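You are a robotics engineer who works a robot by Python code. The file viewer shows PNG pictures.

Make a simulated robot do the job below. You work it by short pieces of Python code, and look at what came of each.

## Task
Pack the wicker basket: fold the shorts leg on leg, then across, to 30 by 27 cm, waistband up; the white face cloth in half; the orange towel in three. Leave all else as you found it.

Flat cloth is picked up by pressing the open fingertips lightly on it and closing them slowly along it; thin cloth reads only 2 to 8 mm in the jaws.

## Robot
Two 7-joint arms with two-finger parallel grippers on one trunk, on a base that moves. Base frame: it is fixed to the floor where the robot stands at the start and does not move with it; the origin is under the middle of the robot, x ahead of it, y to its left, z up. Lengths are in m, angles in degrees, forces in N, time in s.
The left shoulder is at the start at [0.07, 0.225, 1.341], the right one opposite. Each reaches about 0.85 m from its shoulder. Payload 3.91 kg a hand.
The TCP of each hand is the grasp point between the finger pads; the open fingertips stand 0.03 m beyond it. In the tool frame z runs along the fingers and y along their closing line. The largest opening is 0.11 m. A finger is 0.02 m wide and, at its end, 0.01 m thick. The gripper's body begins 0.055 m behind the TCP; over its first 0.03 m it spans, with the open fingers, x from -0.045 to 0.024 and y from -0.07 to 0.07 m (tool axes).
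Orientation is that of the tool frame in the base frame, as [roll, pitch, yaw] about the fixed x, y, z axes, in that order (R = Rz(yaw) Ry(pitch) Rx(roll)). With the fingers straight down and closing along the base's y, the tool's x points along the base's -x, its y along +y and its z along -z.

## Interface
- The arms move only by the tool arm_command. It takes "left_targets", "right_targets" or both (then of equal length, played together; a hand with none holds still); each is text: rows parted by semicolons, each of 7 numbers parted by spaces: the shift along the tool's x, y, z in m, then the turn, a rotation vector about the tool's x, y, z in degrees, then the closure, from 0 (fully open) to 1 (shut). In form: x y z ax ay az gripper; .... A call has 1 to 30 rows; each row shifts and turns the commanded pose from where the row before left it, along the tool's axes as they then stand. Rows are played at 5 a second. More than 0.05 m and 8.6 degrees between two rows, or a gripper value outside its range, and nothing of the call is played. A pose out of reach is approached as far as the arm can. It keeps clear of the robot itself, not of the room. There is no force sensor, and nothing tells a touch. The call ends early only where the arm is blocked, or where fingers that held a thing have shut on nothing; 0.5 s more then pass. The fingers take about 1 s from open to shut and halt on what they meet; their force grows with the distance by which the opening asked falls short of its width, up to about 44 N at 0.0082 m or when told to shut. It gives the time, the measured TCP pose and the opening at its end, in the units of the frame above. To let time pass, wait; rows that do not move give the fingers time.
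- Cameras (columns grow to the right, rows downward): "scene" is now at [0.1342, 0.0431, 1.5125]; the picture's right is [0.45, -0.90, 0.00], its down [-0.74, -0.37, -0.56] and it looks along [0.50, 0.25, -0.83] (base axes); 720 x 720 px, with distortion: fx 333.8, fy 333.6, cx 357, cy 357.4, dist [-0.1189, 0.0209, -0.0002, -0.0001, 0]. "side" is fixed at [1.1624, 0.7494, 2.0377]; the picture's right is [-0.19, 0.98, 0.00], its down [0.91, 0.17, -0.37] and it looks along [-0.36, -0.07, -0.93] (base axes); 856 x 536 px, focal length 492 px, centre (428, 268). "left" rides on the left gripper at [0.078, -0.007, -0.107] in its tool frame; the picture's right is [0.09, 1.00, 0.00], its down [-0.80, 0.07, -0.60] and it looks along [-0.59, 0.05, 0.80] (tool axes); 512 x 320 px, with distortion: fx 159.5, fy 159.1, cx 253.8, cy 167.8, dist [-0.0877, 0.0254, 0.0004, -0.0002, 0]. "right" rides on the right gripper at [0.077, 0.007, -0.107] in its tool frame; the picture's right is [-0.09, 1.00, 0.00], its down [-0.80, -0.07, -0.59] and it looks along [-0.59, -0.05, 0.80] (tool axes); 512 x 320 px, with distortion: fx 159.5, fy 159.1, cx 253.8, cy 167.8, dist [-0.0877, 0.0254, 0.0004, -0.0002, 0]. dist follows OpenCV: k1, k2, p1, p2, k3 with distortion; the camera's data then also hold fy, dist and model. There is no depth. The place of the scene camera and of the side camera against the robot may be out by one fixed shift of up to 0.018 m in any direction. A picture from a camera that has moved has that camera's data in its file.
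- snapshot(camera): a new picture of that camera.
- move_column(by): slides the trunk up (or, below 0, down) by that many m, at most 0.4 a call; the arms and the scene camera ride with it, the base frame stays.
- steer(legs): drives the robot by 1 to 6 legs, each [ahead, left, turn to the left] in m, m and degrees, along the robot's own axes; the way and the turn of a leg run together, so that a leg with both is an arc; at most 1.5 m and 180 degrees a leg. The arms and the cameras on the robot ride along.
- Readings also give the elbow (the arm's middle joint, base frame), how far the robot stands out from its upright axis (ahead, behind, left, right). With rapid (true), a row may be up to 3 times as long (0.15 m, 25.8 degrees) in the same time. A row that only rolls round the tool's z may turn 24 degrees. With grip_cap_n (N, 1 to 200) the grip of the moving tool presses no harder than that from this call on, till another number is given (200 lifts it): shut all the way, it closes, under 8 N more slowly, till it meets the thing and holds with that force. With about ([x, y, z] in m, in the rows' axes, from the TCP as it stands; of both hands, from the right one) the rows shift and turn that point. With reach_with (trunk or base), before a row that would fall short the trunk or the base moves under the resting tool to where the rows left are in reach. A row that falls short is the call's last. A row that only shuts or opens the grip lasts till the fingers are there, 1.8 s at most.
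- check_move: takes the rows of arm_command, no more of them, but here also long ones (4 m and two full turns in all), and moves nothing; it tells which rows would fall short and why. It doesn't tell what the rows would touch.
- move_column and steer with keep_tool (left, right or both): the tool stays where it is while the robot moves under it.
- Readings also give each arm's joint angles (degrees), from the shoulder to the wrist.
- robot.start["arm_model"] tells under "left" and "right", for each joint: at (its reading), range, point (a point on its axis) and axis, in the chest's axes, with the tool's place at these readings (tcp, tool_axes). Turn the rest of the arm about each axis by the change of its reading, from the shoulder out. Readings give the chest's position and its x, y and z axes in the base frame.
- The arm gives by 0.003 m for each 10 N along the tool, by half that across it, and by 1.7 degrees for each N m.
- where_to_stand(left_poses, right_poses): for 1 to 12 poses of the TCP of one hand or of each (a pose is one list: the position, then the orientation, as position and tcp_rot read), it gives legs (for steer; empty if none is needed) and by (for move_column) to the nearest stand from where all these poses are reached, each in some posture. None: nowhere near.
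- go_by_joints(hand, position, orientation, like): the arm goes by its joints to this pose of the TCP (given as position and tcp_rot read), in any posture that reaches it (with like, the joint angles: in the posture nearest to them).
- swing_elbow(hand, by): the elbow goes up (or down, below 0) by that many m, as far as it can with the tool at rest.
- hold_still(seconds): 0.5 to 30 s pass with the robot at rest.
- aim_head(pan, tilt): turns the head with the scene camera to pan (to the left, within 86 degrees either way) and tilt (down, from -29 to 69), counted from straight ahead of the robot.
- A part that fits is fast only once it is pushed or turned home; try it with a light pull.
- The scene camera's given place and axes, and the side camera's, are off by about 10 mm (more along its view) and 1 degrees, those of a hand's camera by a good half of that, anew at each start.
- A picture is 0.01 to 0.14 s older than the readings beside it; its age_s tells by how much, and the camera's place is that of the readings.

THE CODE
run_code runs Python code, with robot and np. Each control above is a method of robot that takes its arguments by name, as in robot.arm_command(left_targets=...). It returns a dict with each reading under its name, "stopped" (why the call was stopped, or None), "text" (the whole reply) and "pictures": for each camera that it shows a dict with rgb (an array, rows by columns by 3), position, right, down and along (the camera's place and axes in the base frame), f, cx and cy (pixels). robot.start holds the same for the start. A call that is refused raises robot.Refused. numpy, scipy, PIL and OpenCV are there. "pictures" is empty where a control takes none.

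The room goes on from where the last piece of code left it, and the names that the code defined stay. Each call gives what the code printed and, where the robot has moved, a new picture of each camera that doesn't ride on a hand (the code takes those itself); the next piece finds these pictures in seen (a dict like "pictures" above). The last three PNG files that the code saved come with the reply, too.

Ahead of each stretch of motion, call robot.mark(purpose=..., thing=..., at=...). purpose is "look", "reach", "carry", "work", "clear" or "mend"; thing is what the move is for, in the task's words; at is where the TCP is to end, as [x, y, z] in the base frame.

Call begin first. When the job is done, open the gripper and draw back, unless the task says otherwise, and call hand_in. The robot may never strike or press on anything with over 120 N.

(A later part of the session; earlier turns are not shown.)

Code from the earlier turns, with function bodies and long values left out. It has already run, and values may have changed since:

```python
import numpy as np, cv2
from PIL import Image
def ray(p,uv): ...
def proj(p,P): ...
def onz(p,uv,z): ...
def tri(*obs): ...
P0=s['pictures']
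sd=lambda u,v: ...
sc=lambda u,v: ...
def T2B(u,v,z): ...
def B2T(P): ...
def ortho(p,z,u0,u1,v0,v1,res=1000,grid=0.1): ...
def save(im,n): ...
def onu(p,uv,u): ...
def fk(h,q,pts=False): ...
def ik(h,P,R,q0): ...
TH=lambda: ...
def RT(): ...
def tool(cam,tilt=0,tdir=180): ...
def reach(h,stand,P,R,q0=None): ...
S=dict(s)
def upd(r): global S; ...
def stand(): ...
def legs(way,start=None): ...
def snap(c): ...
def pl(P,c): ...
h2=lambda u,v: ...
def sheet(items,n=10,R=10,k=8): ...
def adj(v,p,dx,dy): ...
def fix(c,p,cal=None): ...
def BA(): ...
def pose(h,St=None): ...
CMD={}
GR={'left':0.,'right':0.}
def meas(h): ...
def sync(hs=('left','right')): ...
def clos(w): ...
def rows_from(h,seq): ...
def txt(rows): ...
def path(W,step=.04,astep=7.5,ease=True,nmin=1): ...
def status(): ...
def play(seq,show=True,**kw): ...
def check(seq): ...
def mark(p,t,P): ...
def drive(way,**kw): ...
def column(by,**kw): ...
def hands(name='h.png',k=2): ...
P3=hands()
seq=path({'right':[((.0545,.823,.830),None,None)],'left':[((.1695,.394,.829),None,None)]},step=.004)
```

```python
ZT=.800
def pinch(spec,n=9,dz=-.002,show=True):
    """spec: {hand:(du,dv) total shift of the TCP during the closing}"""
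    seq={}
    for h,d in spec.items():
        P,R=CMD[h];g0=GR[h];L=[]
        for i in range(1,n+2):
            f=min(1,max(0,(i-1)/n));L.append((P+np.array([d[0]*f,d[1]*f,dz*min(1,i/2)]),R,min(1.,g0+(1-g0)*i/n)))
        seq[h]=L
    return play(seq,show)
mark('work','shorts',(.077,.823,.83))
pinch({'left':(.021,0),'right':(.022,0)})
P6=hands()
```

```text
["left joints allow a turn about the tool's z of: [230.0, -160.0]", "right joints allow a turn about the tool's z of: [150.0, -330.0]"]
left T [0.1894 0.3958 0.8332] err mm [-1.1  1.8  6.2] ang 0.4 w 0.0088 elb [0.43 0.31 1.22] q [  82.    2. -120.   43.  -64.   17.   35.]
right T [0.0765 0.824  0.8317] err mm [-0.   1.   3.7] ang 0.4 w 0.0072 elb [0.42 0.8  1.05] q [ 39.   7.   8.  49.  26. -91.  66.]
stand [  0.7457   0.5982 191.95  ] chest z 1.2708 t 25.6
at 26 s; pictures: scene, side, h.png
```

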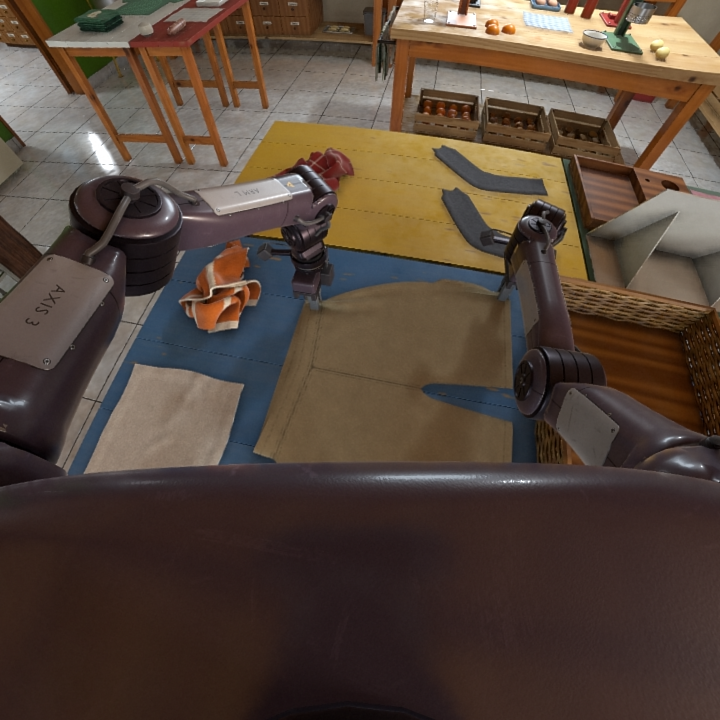

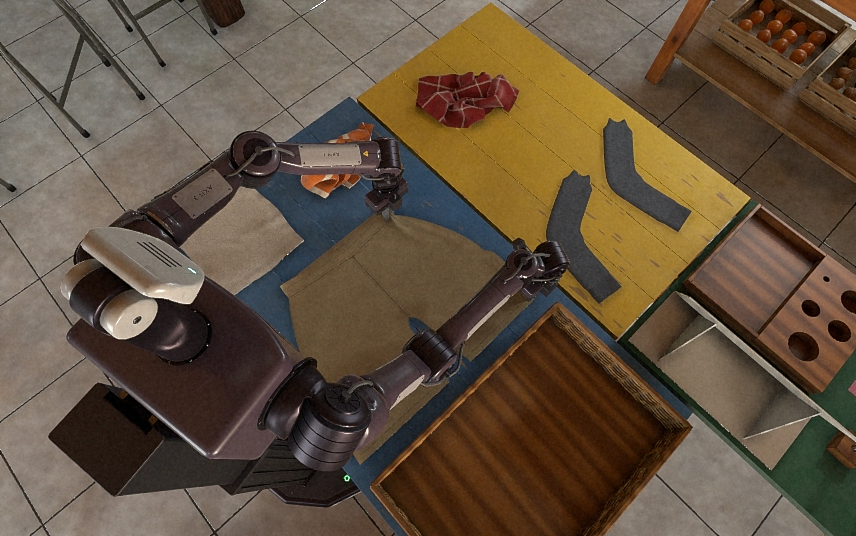

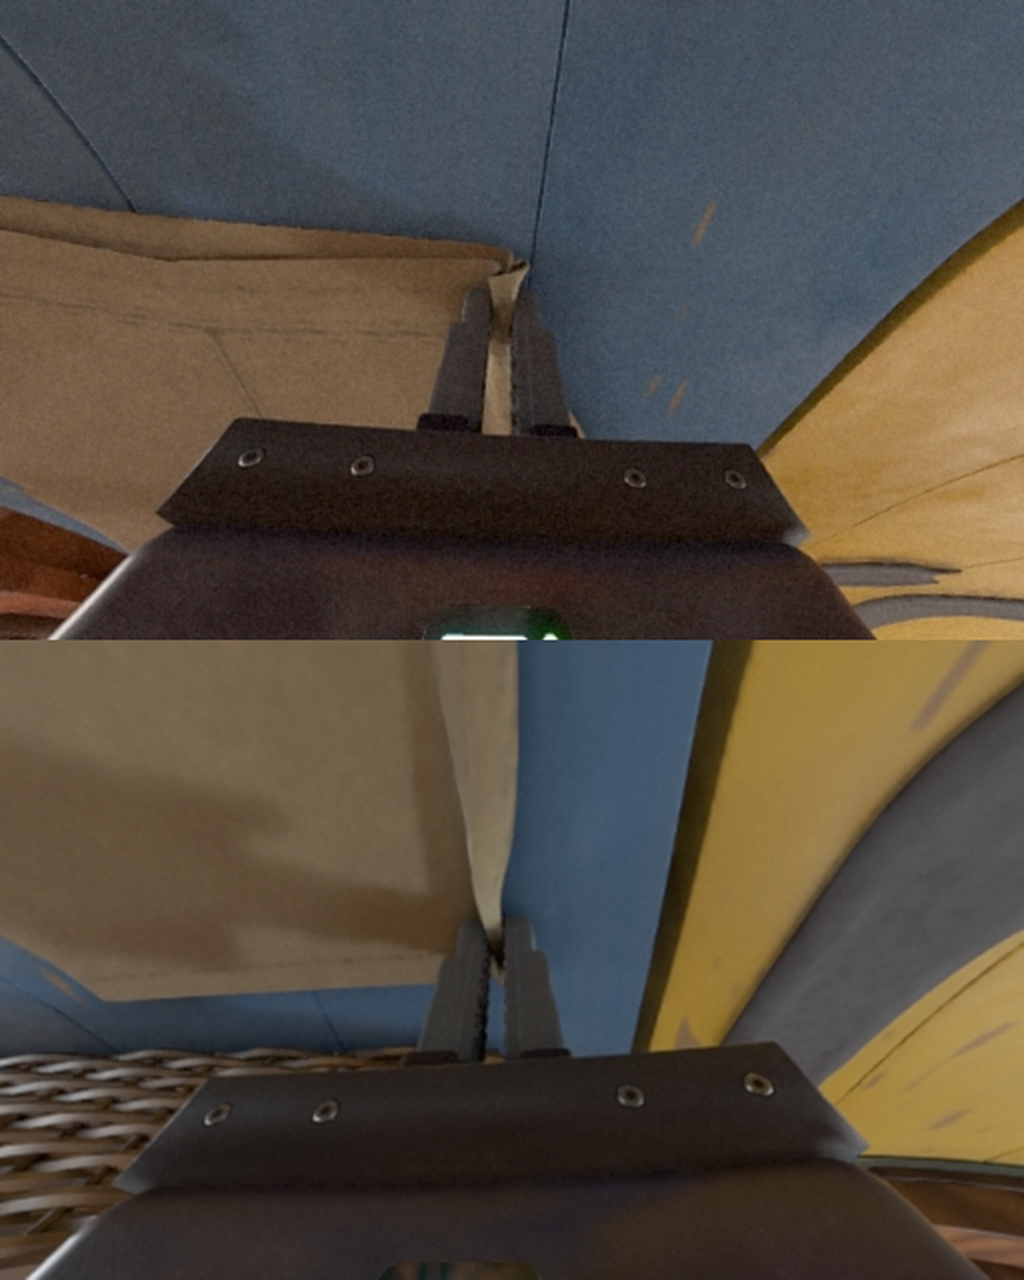

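```python
def tip(u,v,h,R): return (np.array([u,v,ZT+h])-.03*R[:,2],R,None)
R=lambda t:tool(-90,t,180)
seq=path({'right':[tip(.088,.824,.035,R(0)),tip(.15,.824,.125,R(15)),tip(.245,.824,.195,R(35))],
          'left':[tip(.195,.395,.022,R(0)),tip(.213,.395,.062,R(12)),tip(.247,.395,.095,R(25))]},step=.028)
check(seq)
save(np.hstack([ortho(fix('side',P0['side']),.805,-.05,.75,.3,.95,1000,.05),ortho(fix('side',seen['side']),.805,-.05,.75,.3,.95,1000,.05)]),'o.png')
```

```text
11 rows: every row is in reach
at 26 s; pictures: scene, side, o.png
```

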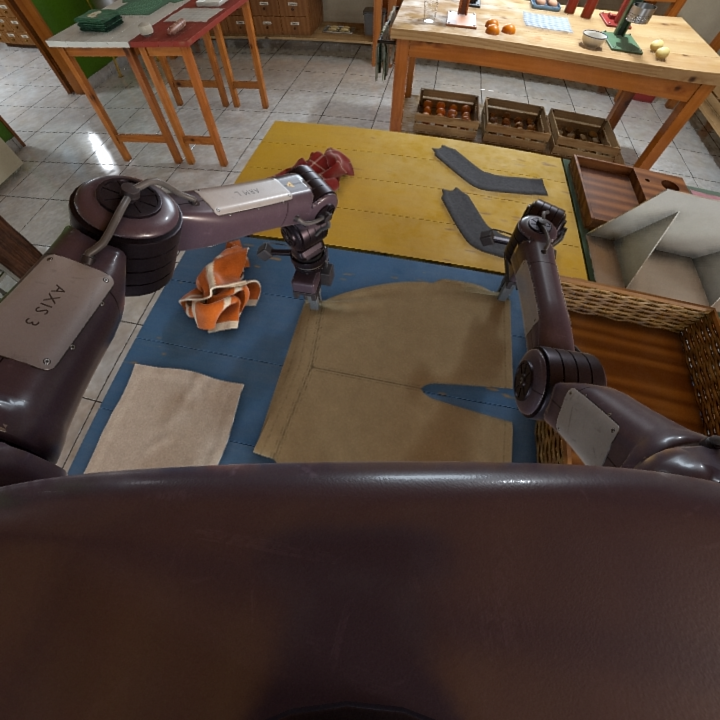

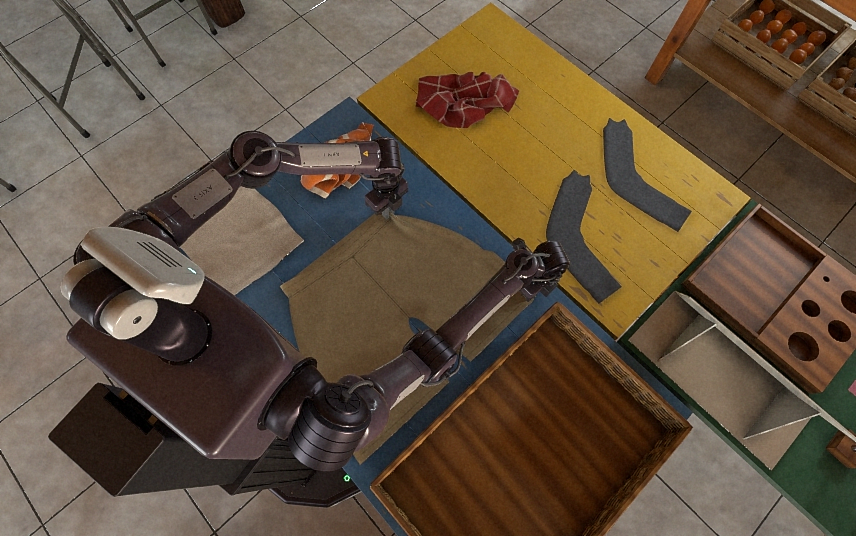

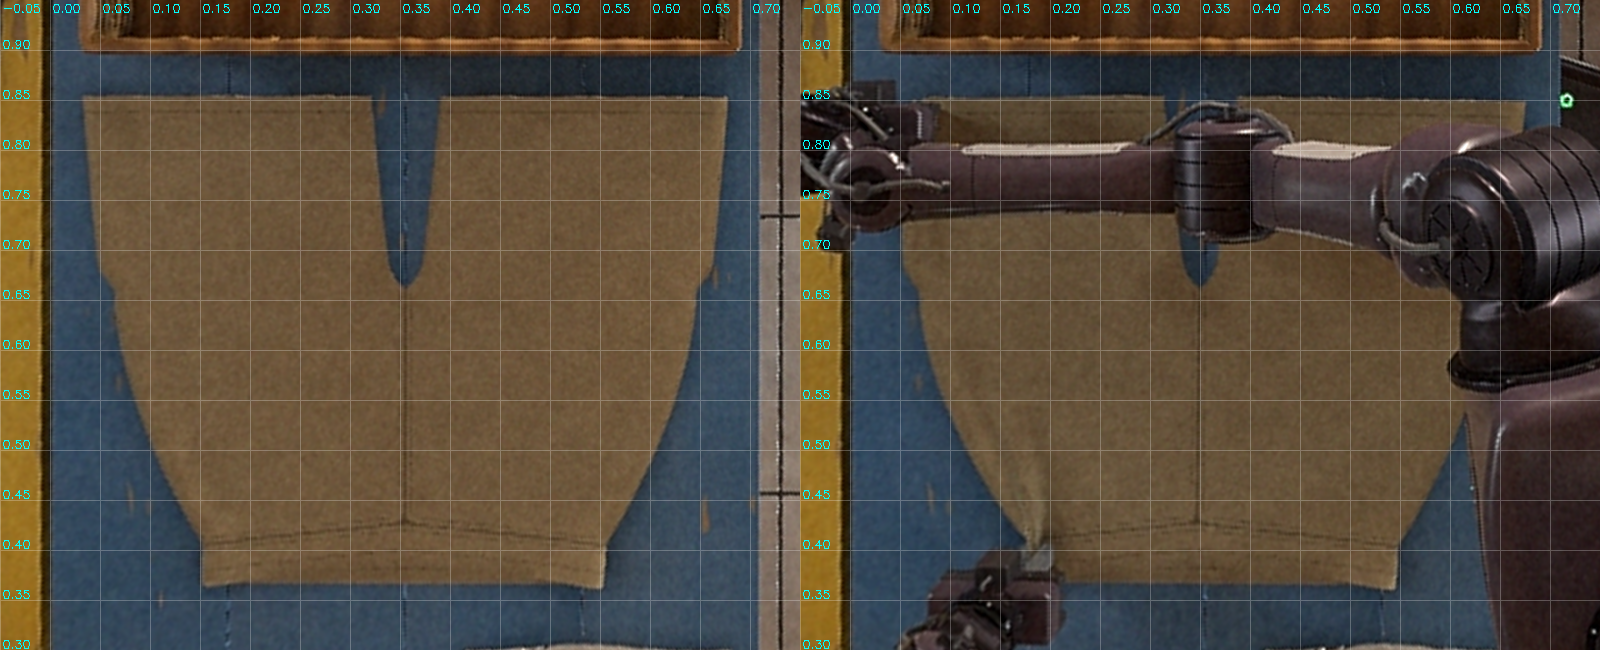

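```python
mark('work','shorts',(.26,.824,1.02))
play(seq)
H=hands()
```

```text
["left joints allow a turn about the tool's z of: [240.0, -130.0]", "right joints allow a turn about the tool's z of: [120.0, -150.0]"]
left T [0.2598 0.3963 0.9231] err mm [0.1 1.3 0.9] ang 0.1 w 0.0064 elb [0.5  0.16 1.28] q [  94.   34. -115.  105.  -53.  -24.   55.]
right T [0.2625 0.8245 1.0196] err mm [0.3 0.5 0. ] ang 0.1 w 0.004 elb [0.66 0.86 0.98] q [-11.  10.   4. 138.  39. -94.  65.]
stand [  0.7458   0.5982 191.95  ] chest z 1.2708 t 29.5
at 30 s; pictures: scene, side, h.png
```

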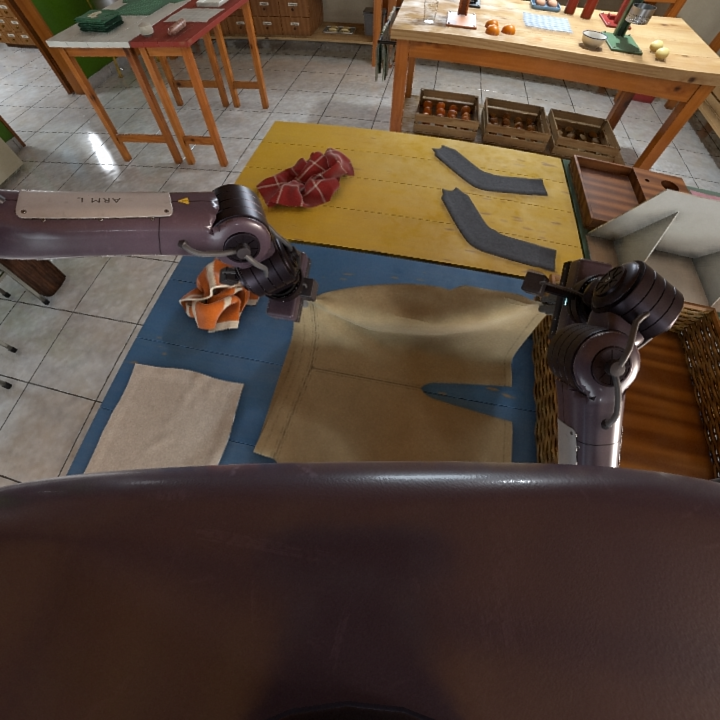

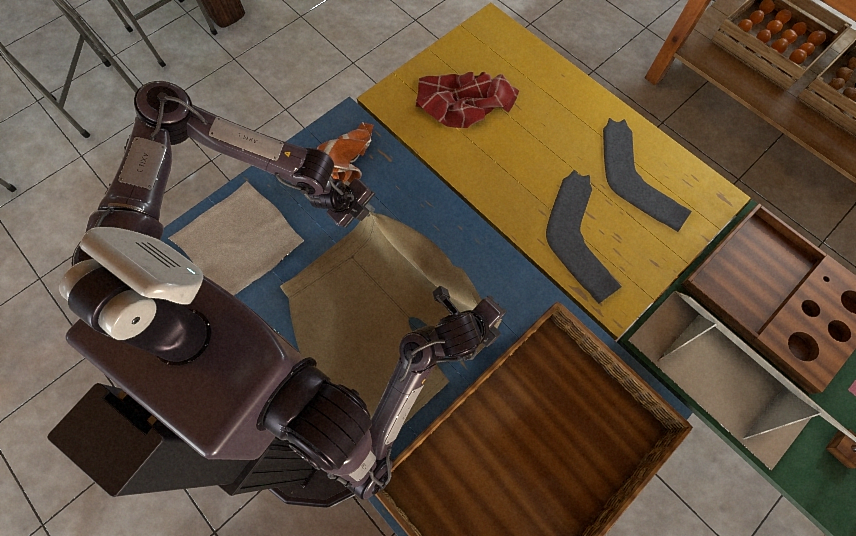

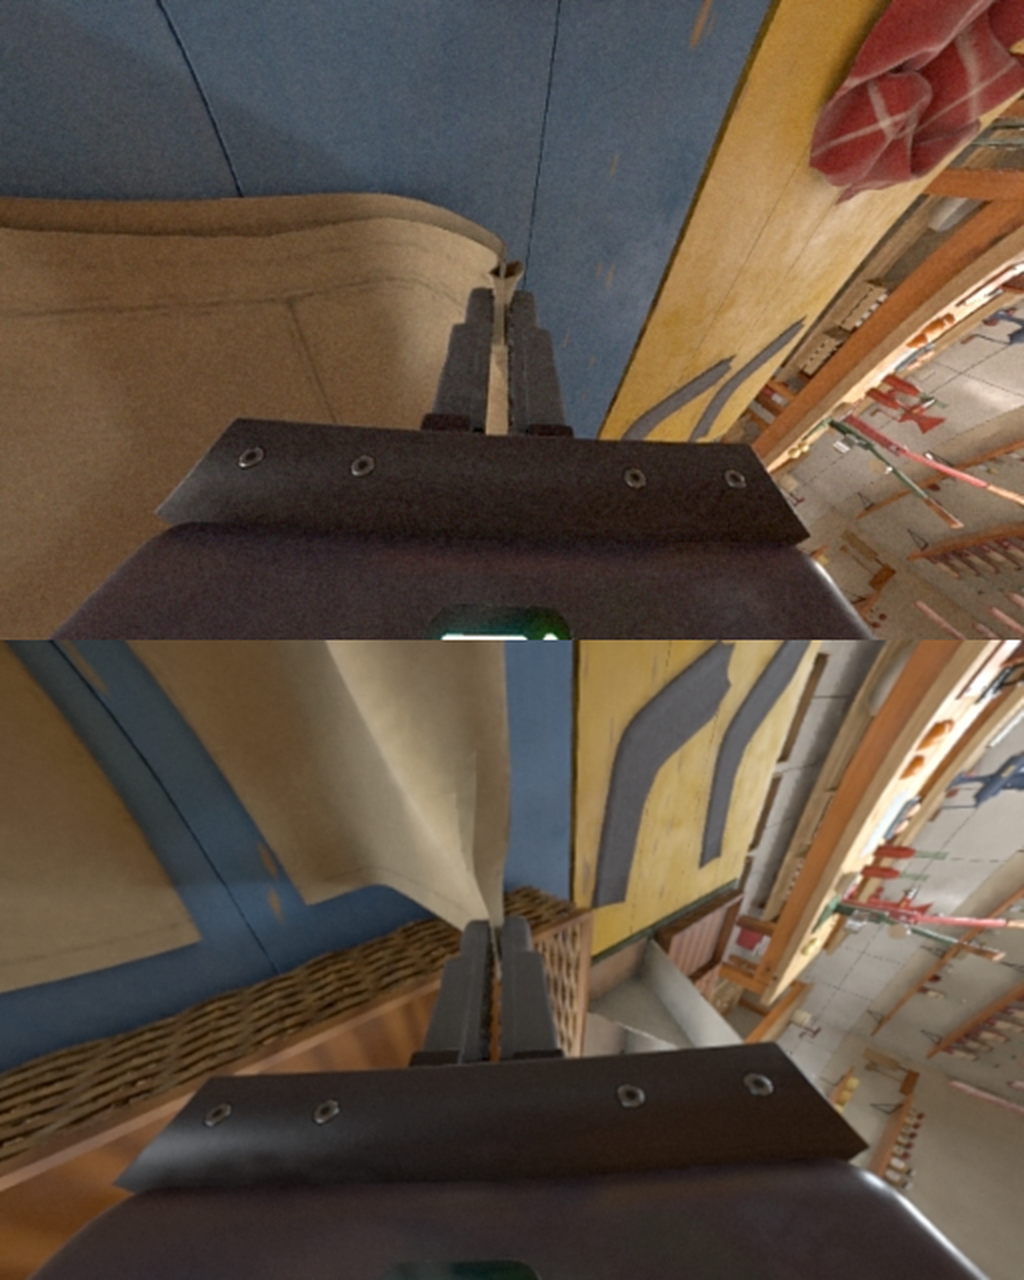

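```python
mark('work','shorts',(.48,.824,1.02))
st=stand();drive([(st[0]+.215,st[1],st[2])]);status()
H=hands()
```

```text
drive [  0.9595   0.5992 191.95  ] []
left T [0.4765 0.3973 0.9233] err mm [0. 0. 0.] ang 0.0 w 0.0064 elb [0.72 0.16 1.28] q [  94.   34. -115.  105.  -53.  -24.   55.]
right T [0.4791 0.8262 1.0197] err mm [0. 0. 0.] ang 0.0 w 0.004 elb [0.87 0.86 0.98] q [-11.   9.   4. 138.  39. -94.  65.]
stand [  0.9595   0.5992 191.95  ] chest z 1.2708 t 32.2
at 33 s; pictures: scene, side, h.png
```

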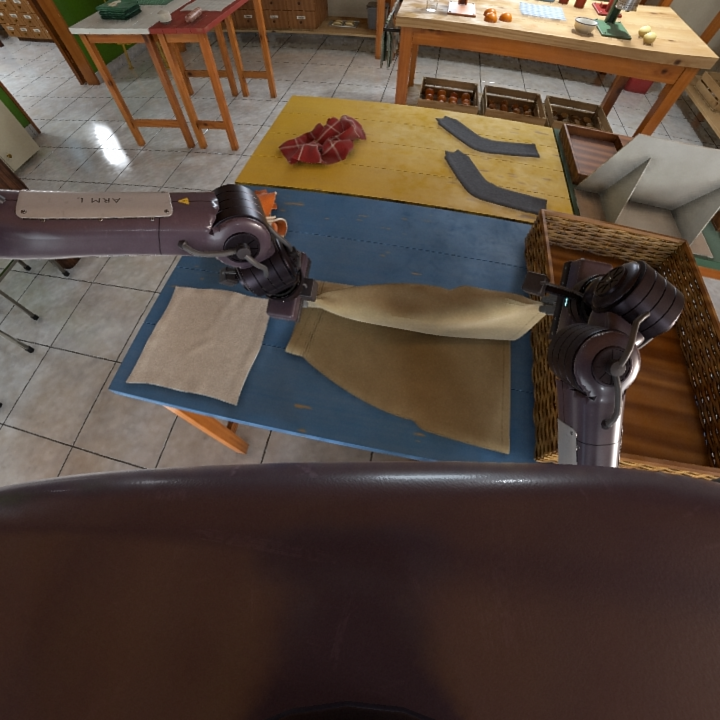

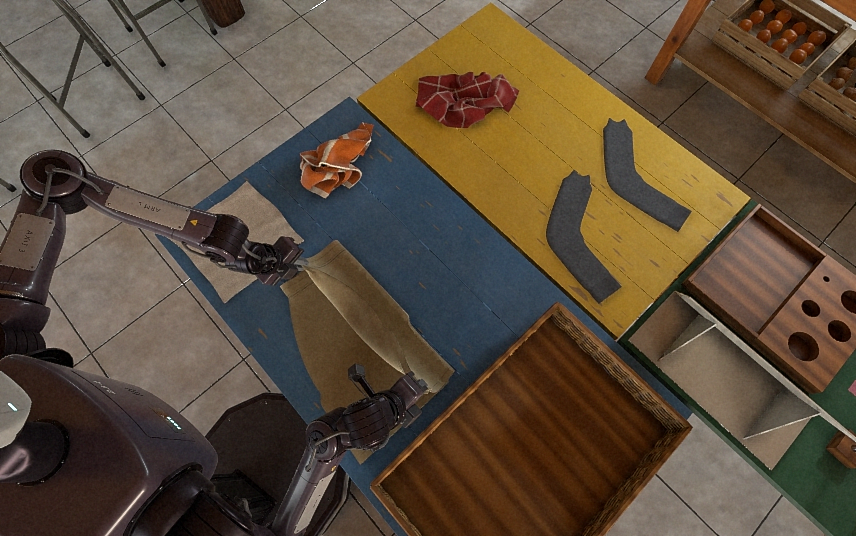

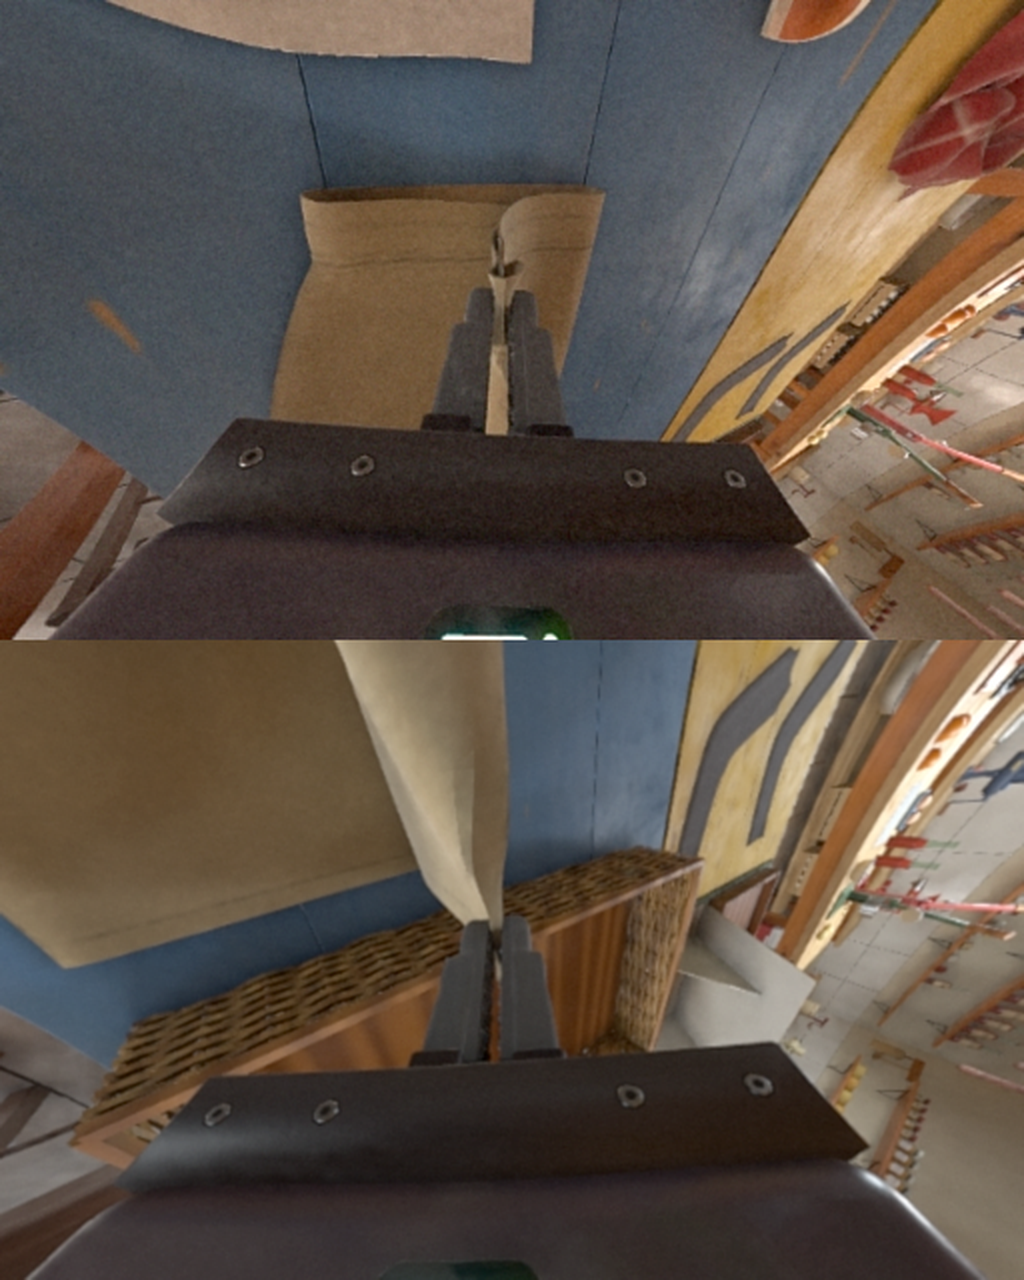

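```python
def views(z,u0,u1,v0,v1,res=1500,grid=.05,cams=('side','scene'),name='o.png'):
    PP={c:snap(c) for c in cams}
    save(np.hstack([ortho(fix(c,PP[c]),z,u0,u1,v0,v1,res,grid) for c in cams]),name);return PP
PP=views(.805,.2,.75,.3,.95)
def crop(p,x0,y0,x1,y1,k,name,g=.8):
    im=np.array(Image.fromarray(p['rgb'][y0:y1,x0:x1]).resize(((x1-x0)*k,(y1-y0)*k),Image.LANCZOS));im=np.clip(255*(im/255.)**g,0,255).astype(np.uint8)
    if name: save(im,name)
    return im
_=crop(PP['side'],250,210,490,470,5,'a.png')
```

```text
at 33 s; pictures: o.png, a.png
```

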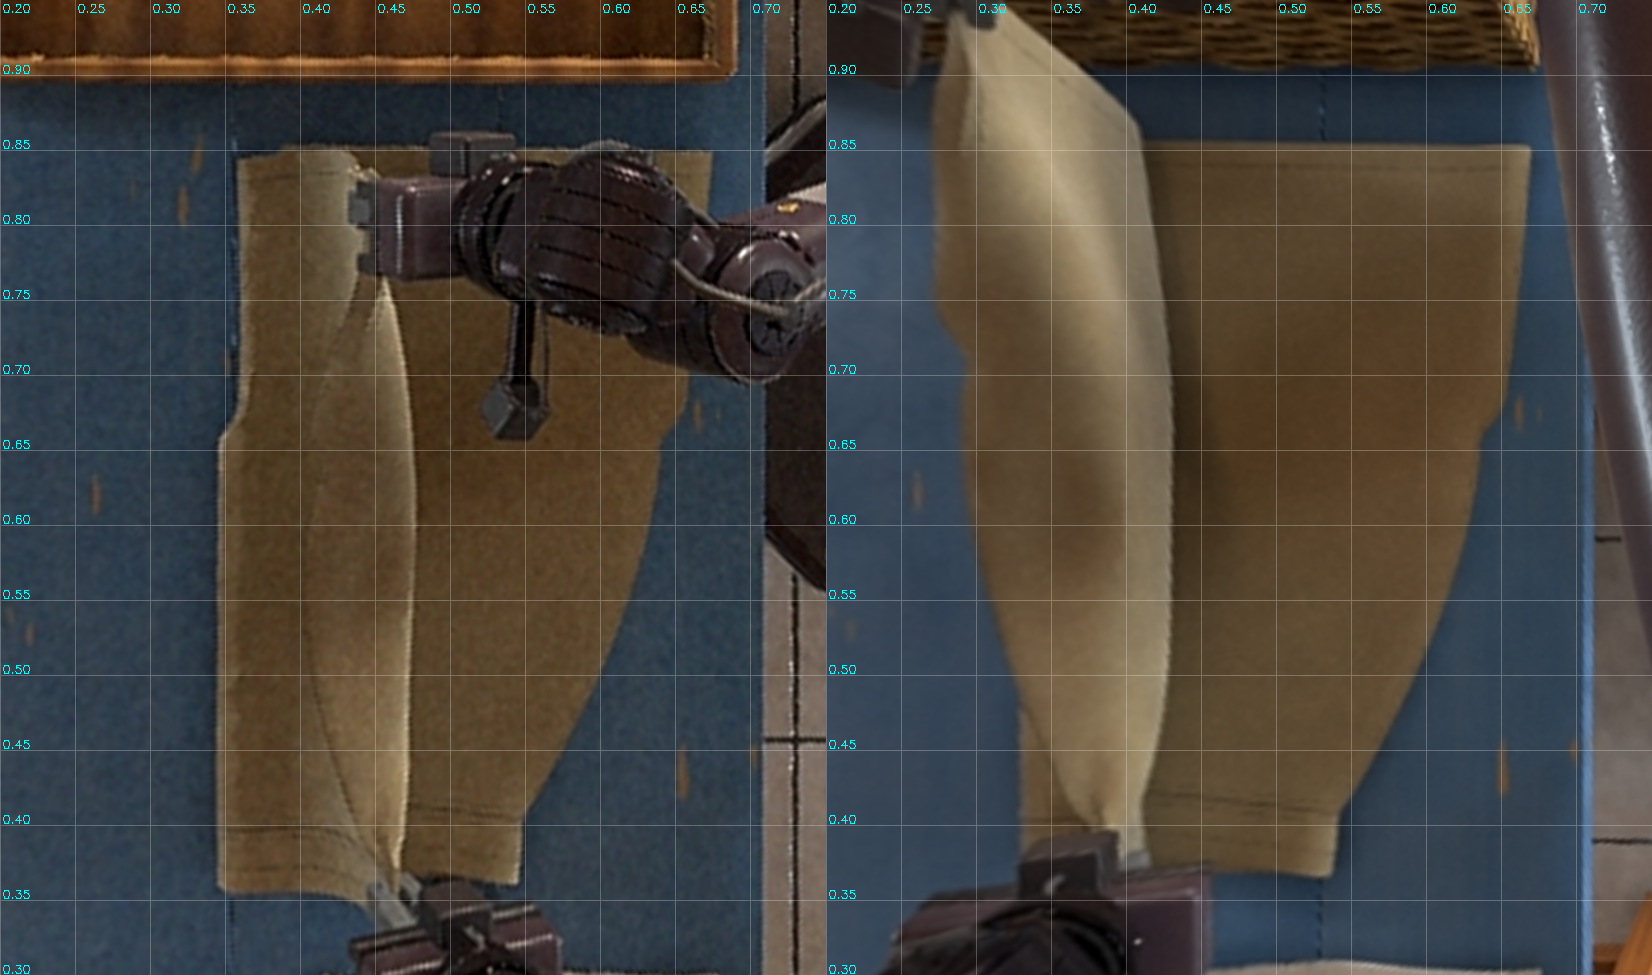

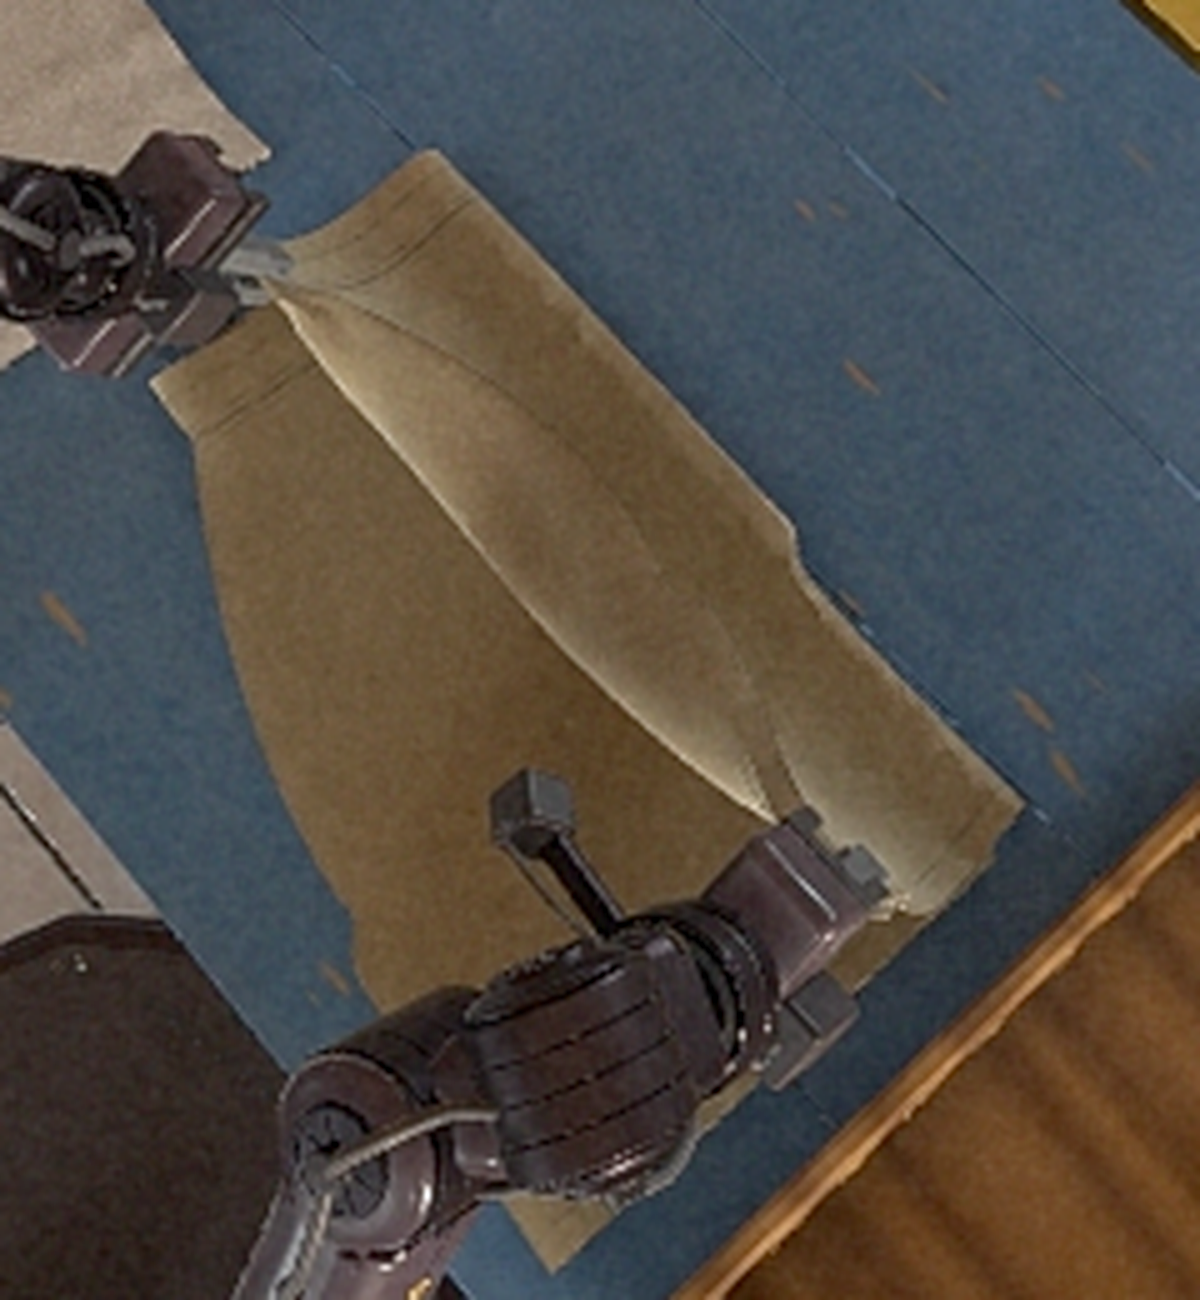

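```python
seq=path({'right':[tip(.555,.825,.135,R(40)),tip(.615,.825,.06,R(42)),tip(.631,.825,.022,R(42))],
          'left':[tip(.485,.396,.072,R(33)),tip(.502,.396,.042,R(40)),tip(.508,.396,.022,R(42))]},step=.028)
check(seq)
mark('work','shorts',(.65,.825,.845))
play(seq)
H=hands();PP=views(.81,.25,.75,.3,.95)
```

```text
10 rows: right hand would fall short: row 3, 4, 5, 6, 7, 8, 9, 10 (row 3: joint 4, 5 at its end (1 is at the shoulder); short by 0.004 m and 0.0 degrees; another posture of the arm reaches the last pose; with reach_with the robot looks for a place from which the rows are in reach)
['right hand out of reach, approached as far as the arm can: row 3 (row 3: joint 4, 5 at its end (1 is at the shoulder); short by 0.004 m and 0.0 degrees)', "left joints allow a turn about the tool's z of: [240.0, -310.0]", "right joints allow a turn about the tool's z of: [150.0, -200.0]"]
left T [0.4917 0.3963 0.9085] err mm [-36.4   0.3  64.2] ang 12.1 w 0.0064 elb [0.73 0.15 1.27] q [  92.   36. -118.  110.  -47.  -32.   53.]
right T [0.5391 0.8256 0.9849] err mm [-112.     0.6  140.6] ang 4.2 w 0.004 elb [0.92 0.84 0.98] q [-19.   3.  -6. 144.  84. -80.  22.]
stand [  0.9595   0.5992 191.95  ] chest z 1.271 t 34.1
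at 35 s; pictures: scene, side, h.png, o.png
```

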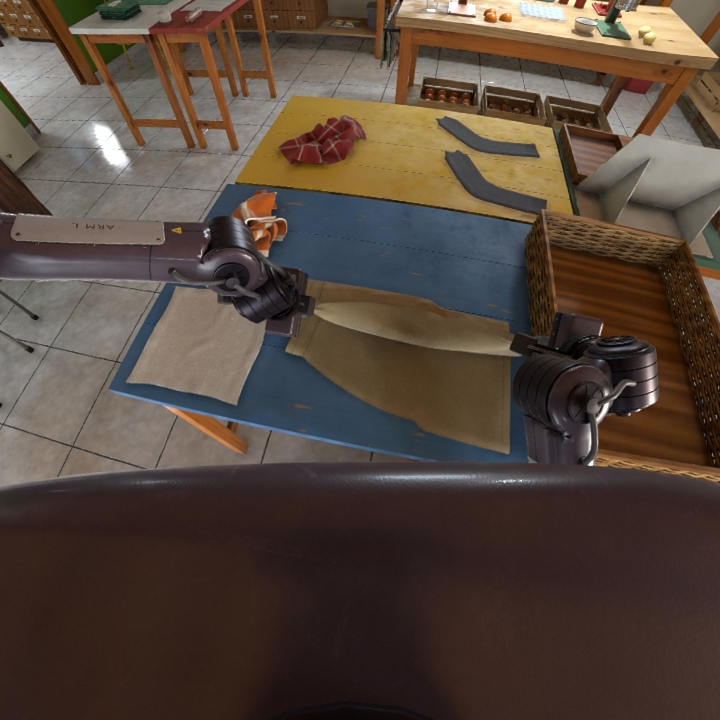

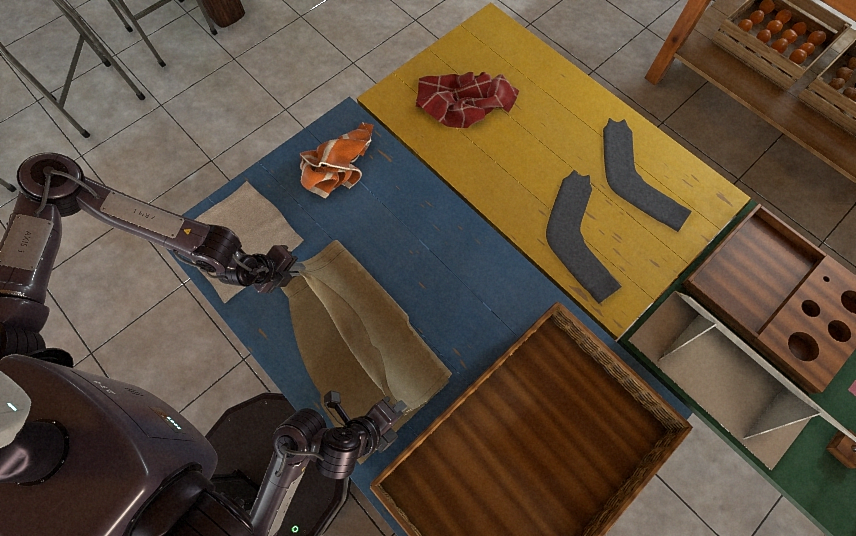

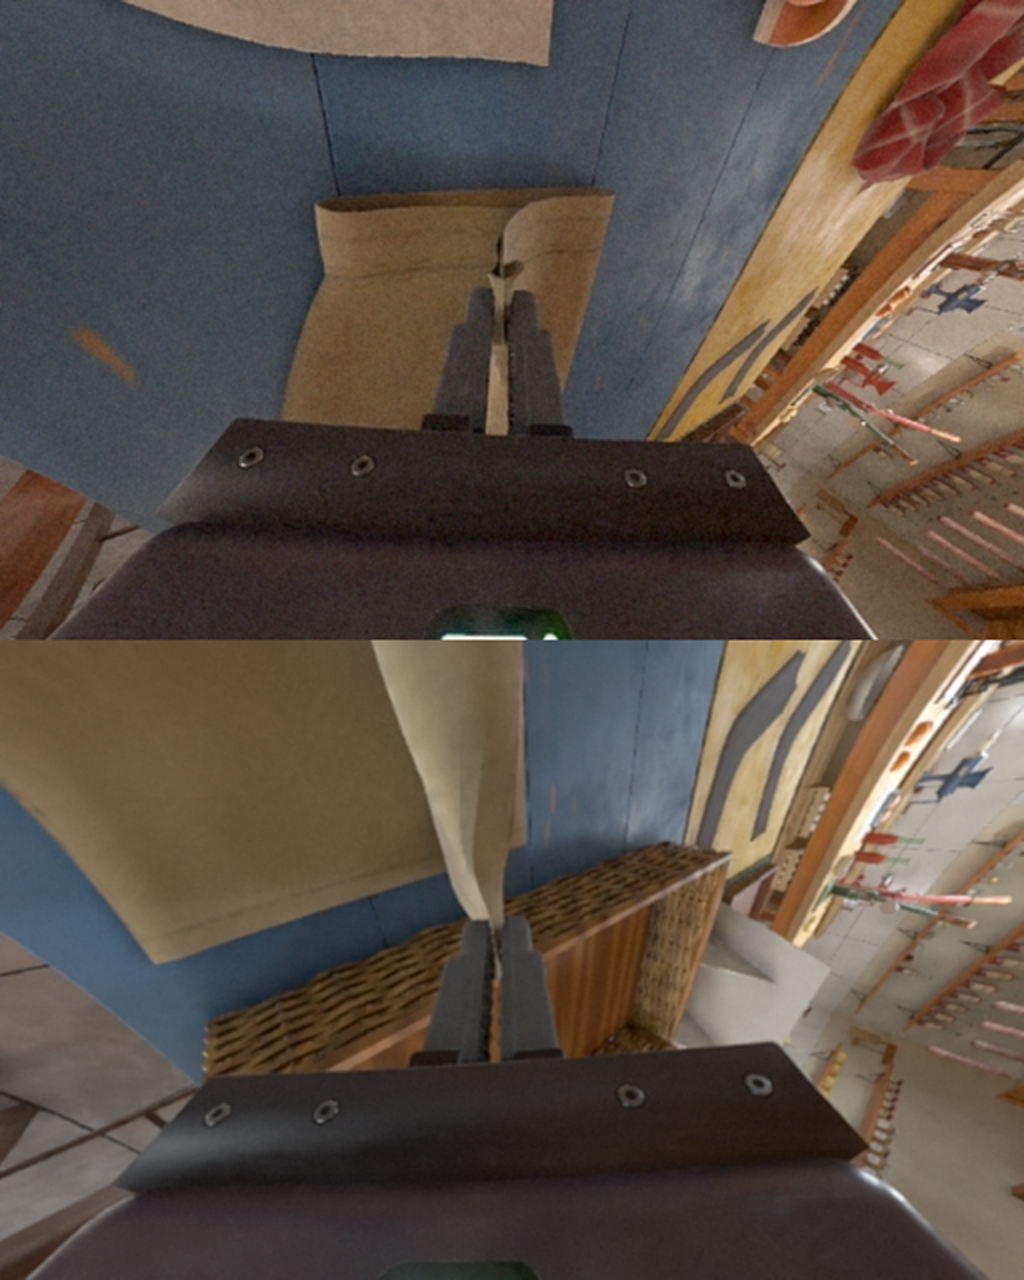

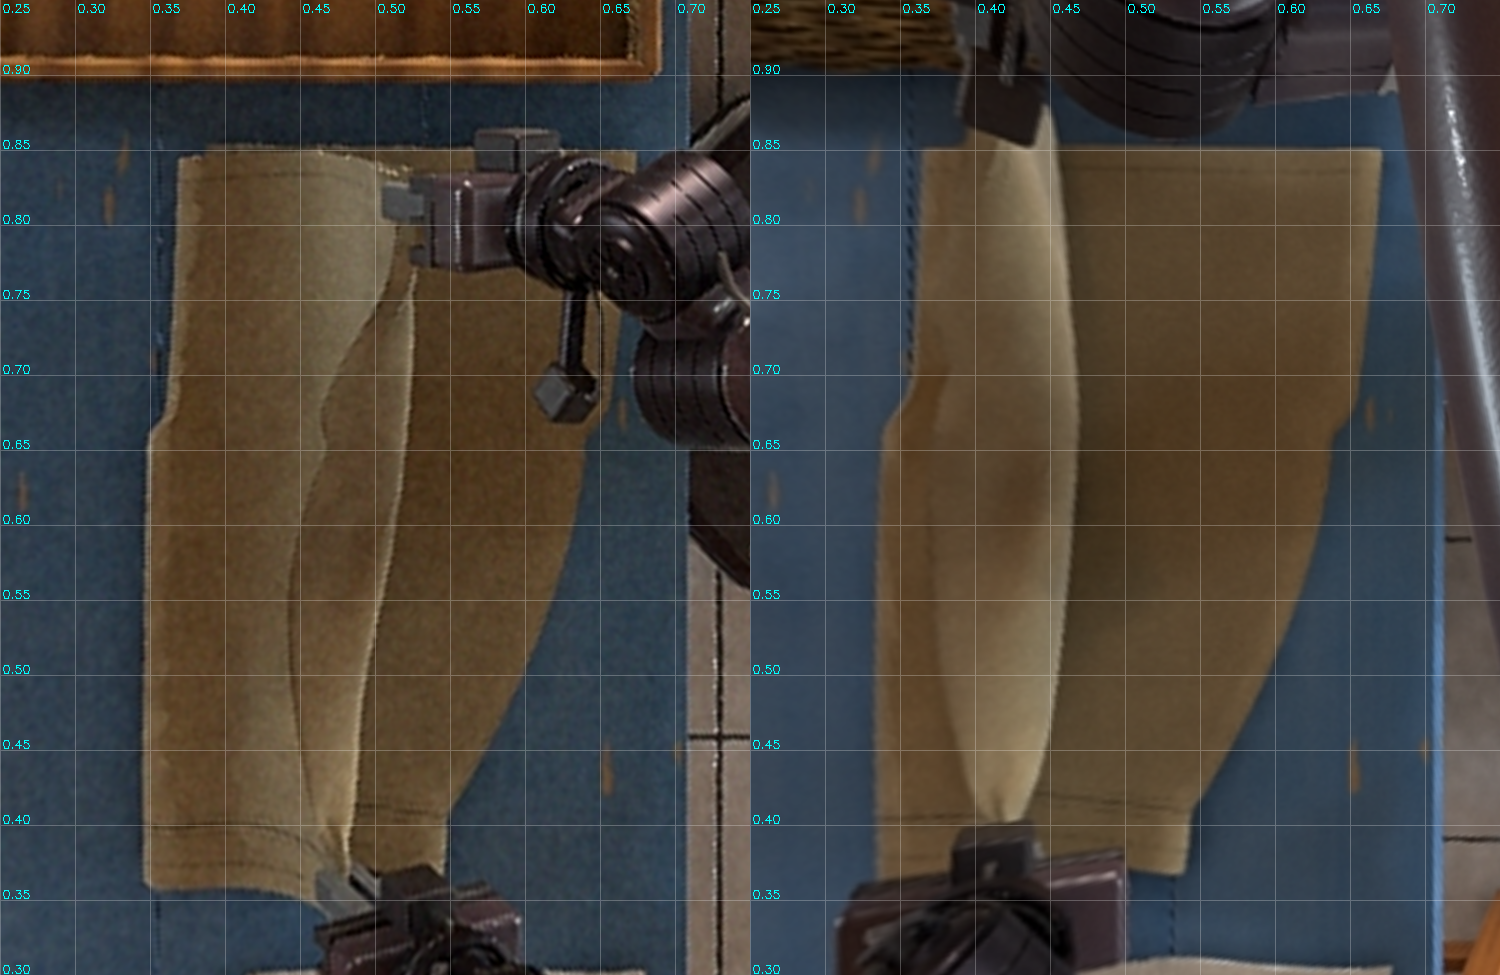

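```python
def check(seq,verbose=True):
    r=robot.check_move(**{h+'_targets':txt(rows_from(h,q[:30])) for h,q in seq.items()})
    ok='every row is in reach' in r['text']
    if verbose or not ok: print(len(next(iter(seq.values()))),'rows:',r['text'])
    return ok
def go(seq,show=True,**kw):
    if not check(seq,False): raise RuntimeError('not in reach; nothing moved')
    r=play(seq,False,**kw)
    if 'out of reach' in r['text'] or r.get('stopped'):
        status();sync();raise RuntimeError('fell short: '+r['text'][-300:])
    if show: status()
    return r
sync()
column(.08,keep_tool='both');status()
seq=path({'right':[tip(.575,.825,.118,R(35)),tip(.618,.825,.06,R(35)),tip(.631,.825,.022,R(35))],
          'left':[tip(.492,.396,.062,R(35)),tip(.503,.396,.04,R(40)),tip(.508,.396,.022,R(42))]},step=.028)
check(seq)
```

```text
left T [0.492  0.3957 0.9079] err mm [0. 0. 0.] ang 0.0 w 0.0064 elb [0.73 0.15 1.27] q [  91.   36. -118.  109.  -46.  -33.   53.]
right T [0.5385 0.8243 0.9853] err mm [0. 0. 0.] ang 0.0 w 0.004 elb [0.92 0.79 0.99] q [-17.  -7.  -2. 143.  84. -77.  12.]
stand [  0.9595   0.5992 191.95  ] chest z 1.2776 t 39.3
8 rows: right hand would fall short: row 1, 2, 3, 4, 5, 6, 7, 8 (row 1: the arm would meet the robot's body; short by 0.012 m and 0.0 degrees; another posture of the arm reaches the last pose; with reach_with the robot looks for a place from which the rows are in reach)
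at 40 s; pictures: scene, side
```

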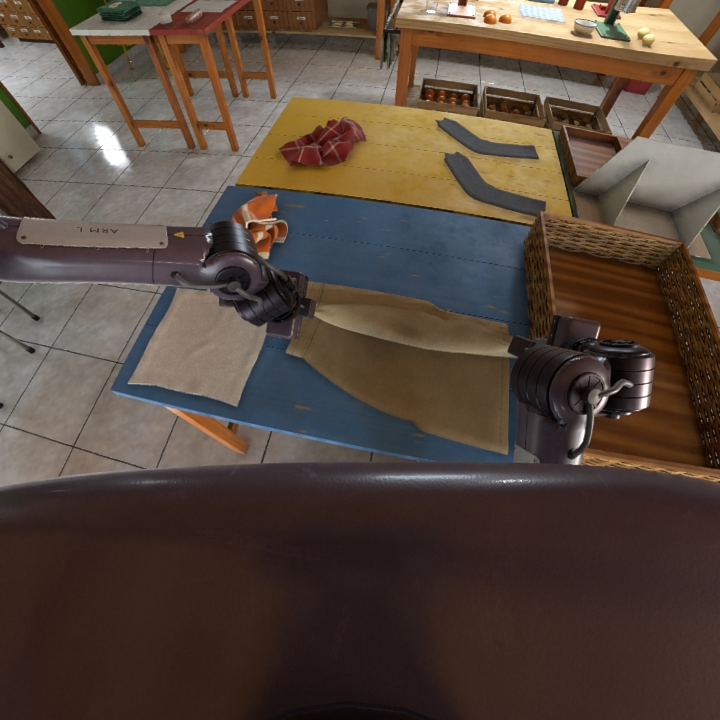

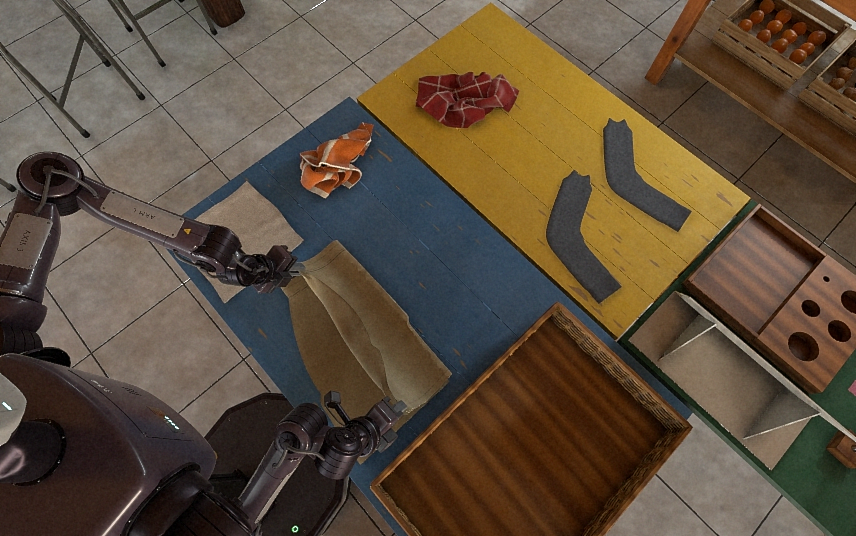

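```python
mark('work','shorts',(.5385,.8243,.985))
st=stand();drive([(st[0]+.15,st[1]-.02,st[2])],keep_tool='both');status()
seq=path({'right':[tip(.575,.825,.118,R(35)),tip(.618,.825,.06,R(35)),tip(.631,.825,.022,R(35))],
          'left':[tip(.492,.396,.062,R(35)),tip(.503,.396,.04,R(40)),tip(.508,.396,.022,R(42))]},step=.028)
check(seq)
```

```text
drive [  1.0939   0.5813 192.15  ] ['cut short: leg 1']
left T [0.4926 0.397  0.908 ] err mm [0. 0. 0.] ang 0.0 w 0.0064 elb [0.81 0.21 1.26] q [  88.   20. -114.   78.  -45.  -19.   44.]
right T [0.5397 0.8264 0.9844] err mm [0. 0. 0.] ang 0.0 w 0.004 elb [0.92 0.74 0.99] q [  9.  -8.  11. 119.  73. -81.  13.]
stand [  1.0939   0.5813 192.15  ] chest z 1.2776 t 43.0
8 rows: every row is in reach
at 43 s; pictures: scene, side
```

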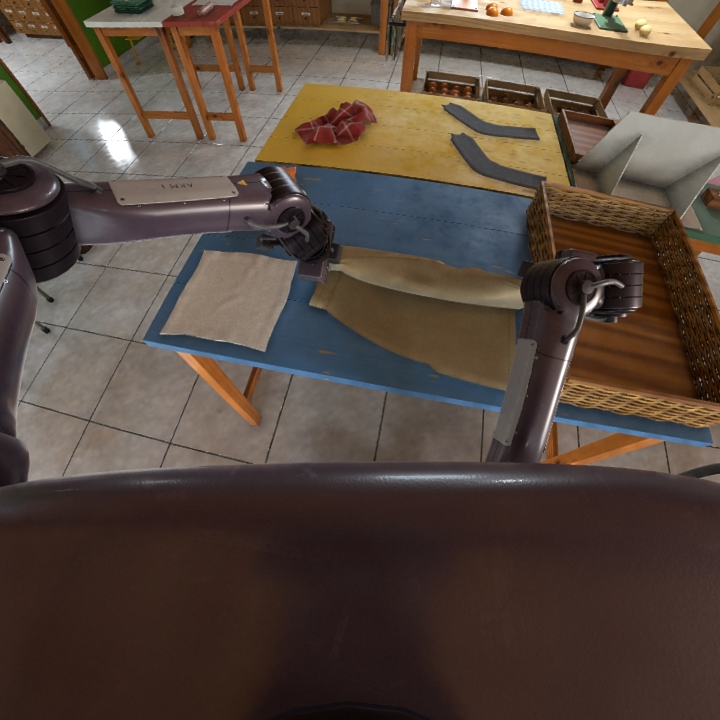

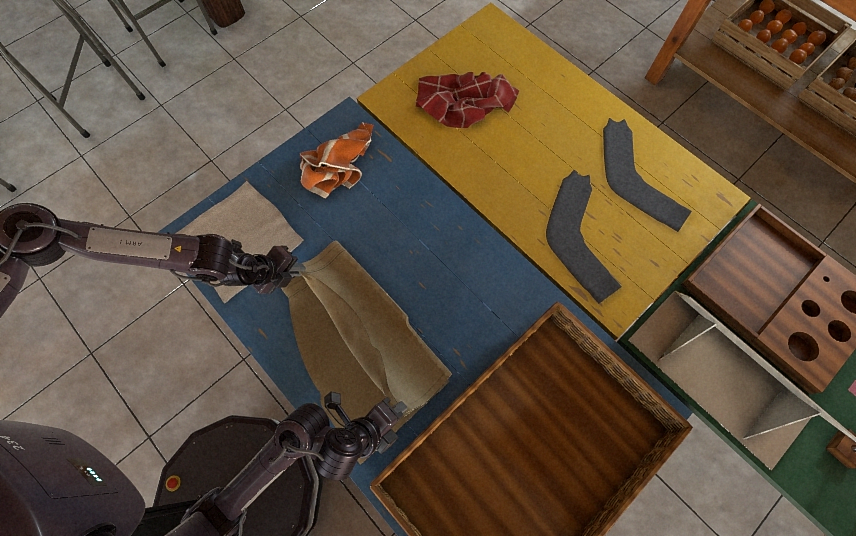

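```python
mark('work','shorts',(.648,.825,.847))
go(seq)
H=hands();PP=views(.81,.25,.75,.3,.95)
```

```text
STOPPED: stopped in row 3 (right hand): the arm was blocked (arm near the robot's body); the commanded pose is now the measured one
["left joints allow a turn about the tool's z of: [240.0, -270.0]", "right joints allow a turn about the tool's z of: [80.0, -330.0]", "stopped in row 3 (right hand): the arm was blocked (arm near the robot's body); the commanded pose is now the measured one"]
left T [0.4969 0.398  0.9009] err mm [-31.1   2.   56.6] ang 10.8 w 0.0064 elb [0.81 0.2  1.26] q [  88.   21. -114.   80.  -43.  -21.   45.]
right T [0.5551 0.8254 0.972 ] err mm [-93.1   0.4 125.4] ang 1.7 w 0.004 elb [0.98 0.75 0.98] q [ -3.  -9.  14. 125.  33. -81.  51.]
stand [  1.0936   0.5813 192.15  ] chest z 1.276 t 46.5
Traceback (most recent call last):
  File "code27", line 3, in <module>
    go(seq)
    ~~^^^^^
  File "code25", line 11, in go
    status();sync();raise RuntimeError('fell short: '+r['text'][-300:])
                    ^^^^^^^^^^^^^^^^^^^^^^^^^^^^^^^^^^^^^^^^^^^^^^^^^^^
RuntimeError: fell short: .26, 0.39, 0.39]
chest position: [1.3875, 0.1528, 1.276]
chest axes: [[-0.9151, 0.4031, -0.0051], [-0.4031, -0.9152, 0.001], [-0.0042, 0.0029, 1.0]]
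head pan, tilt: [-0.1, 61.9]
stopped in row 3 (right hand): the arm was blocked (arm near the robot's body); the commanded pose is now the measured one
at 47 s; pictures: scene, side
```

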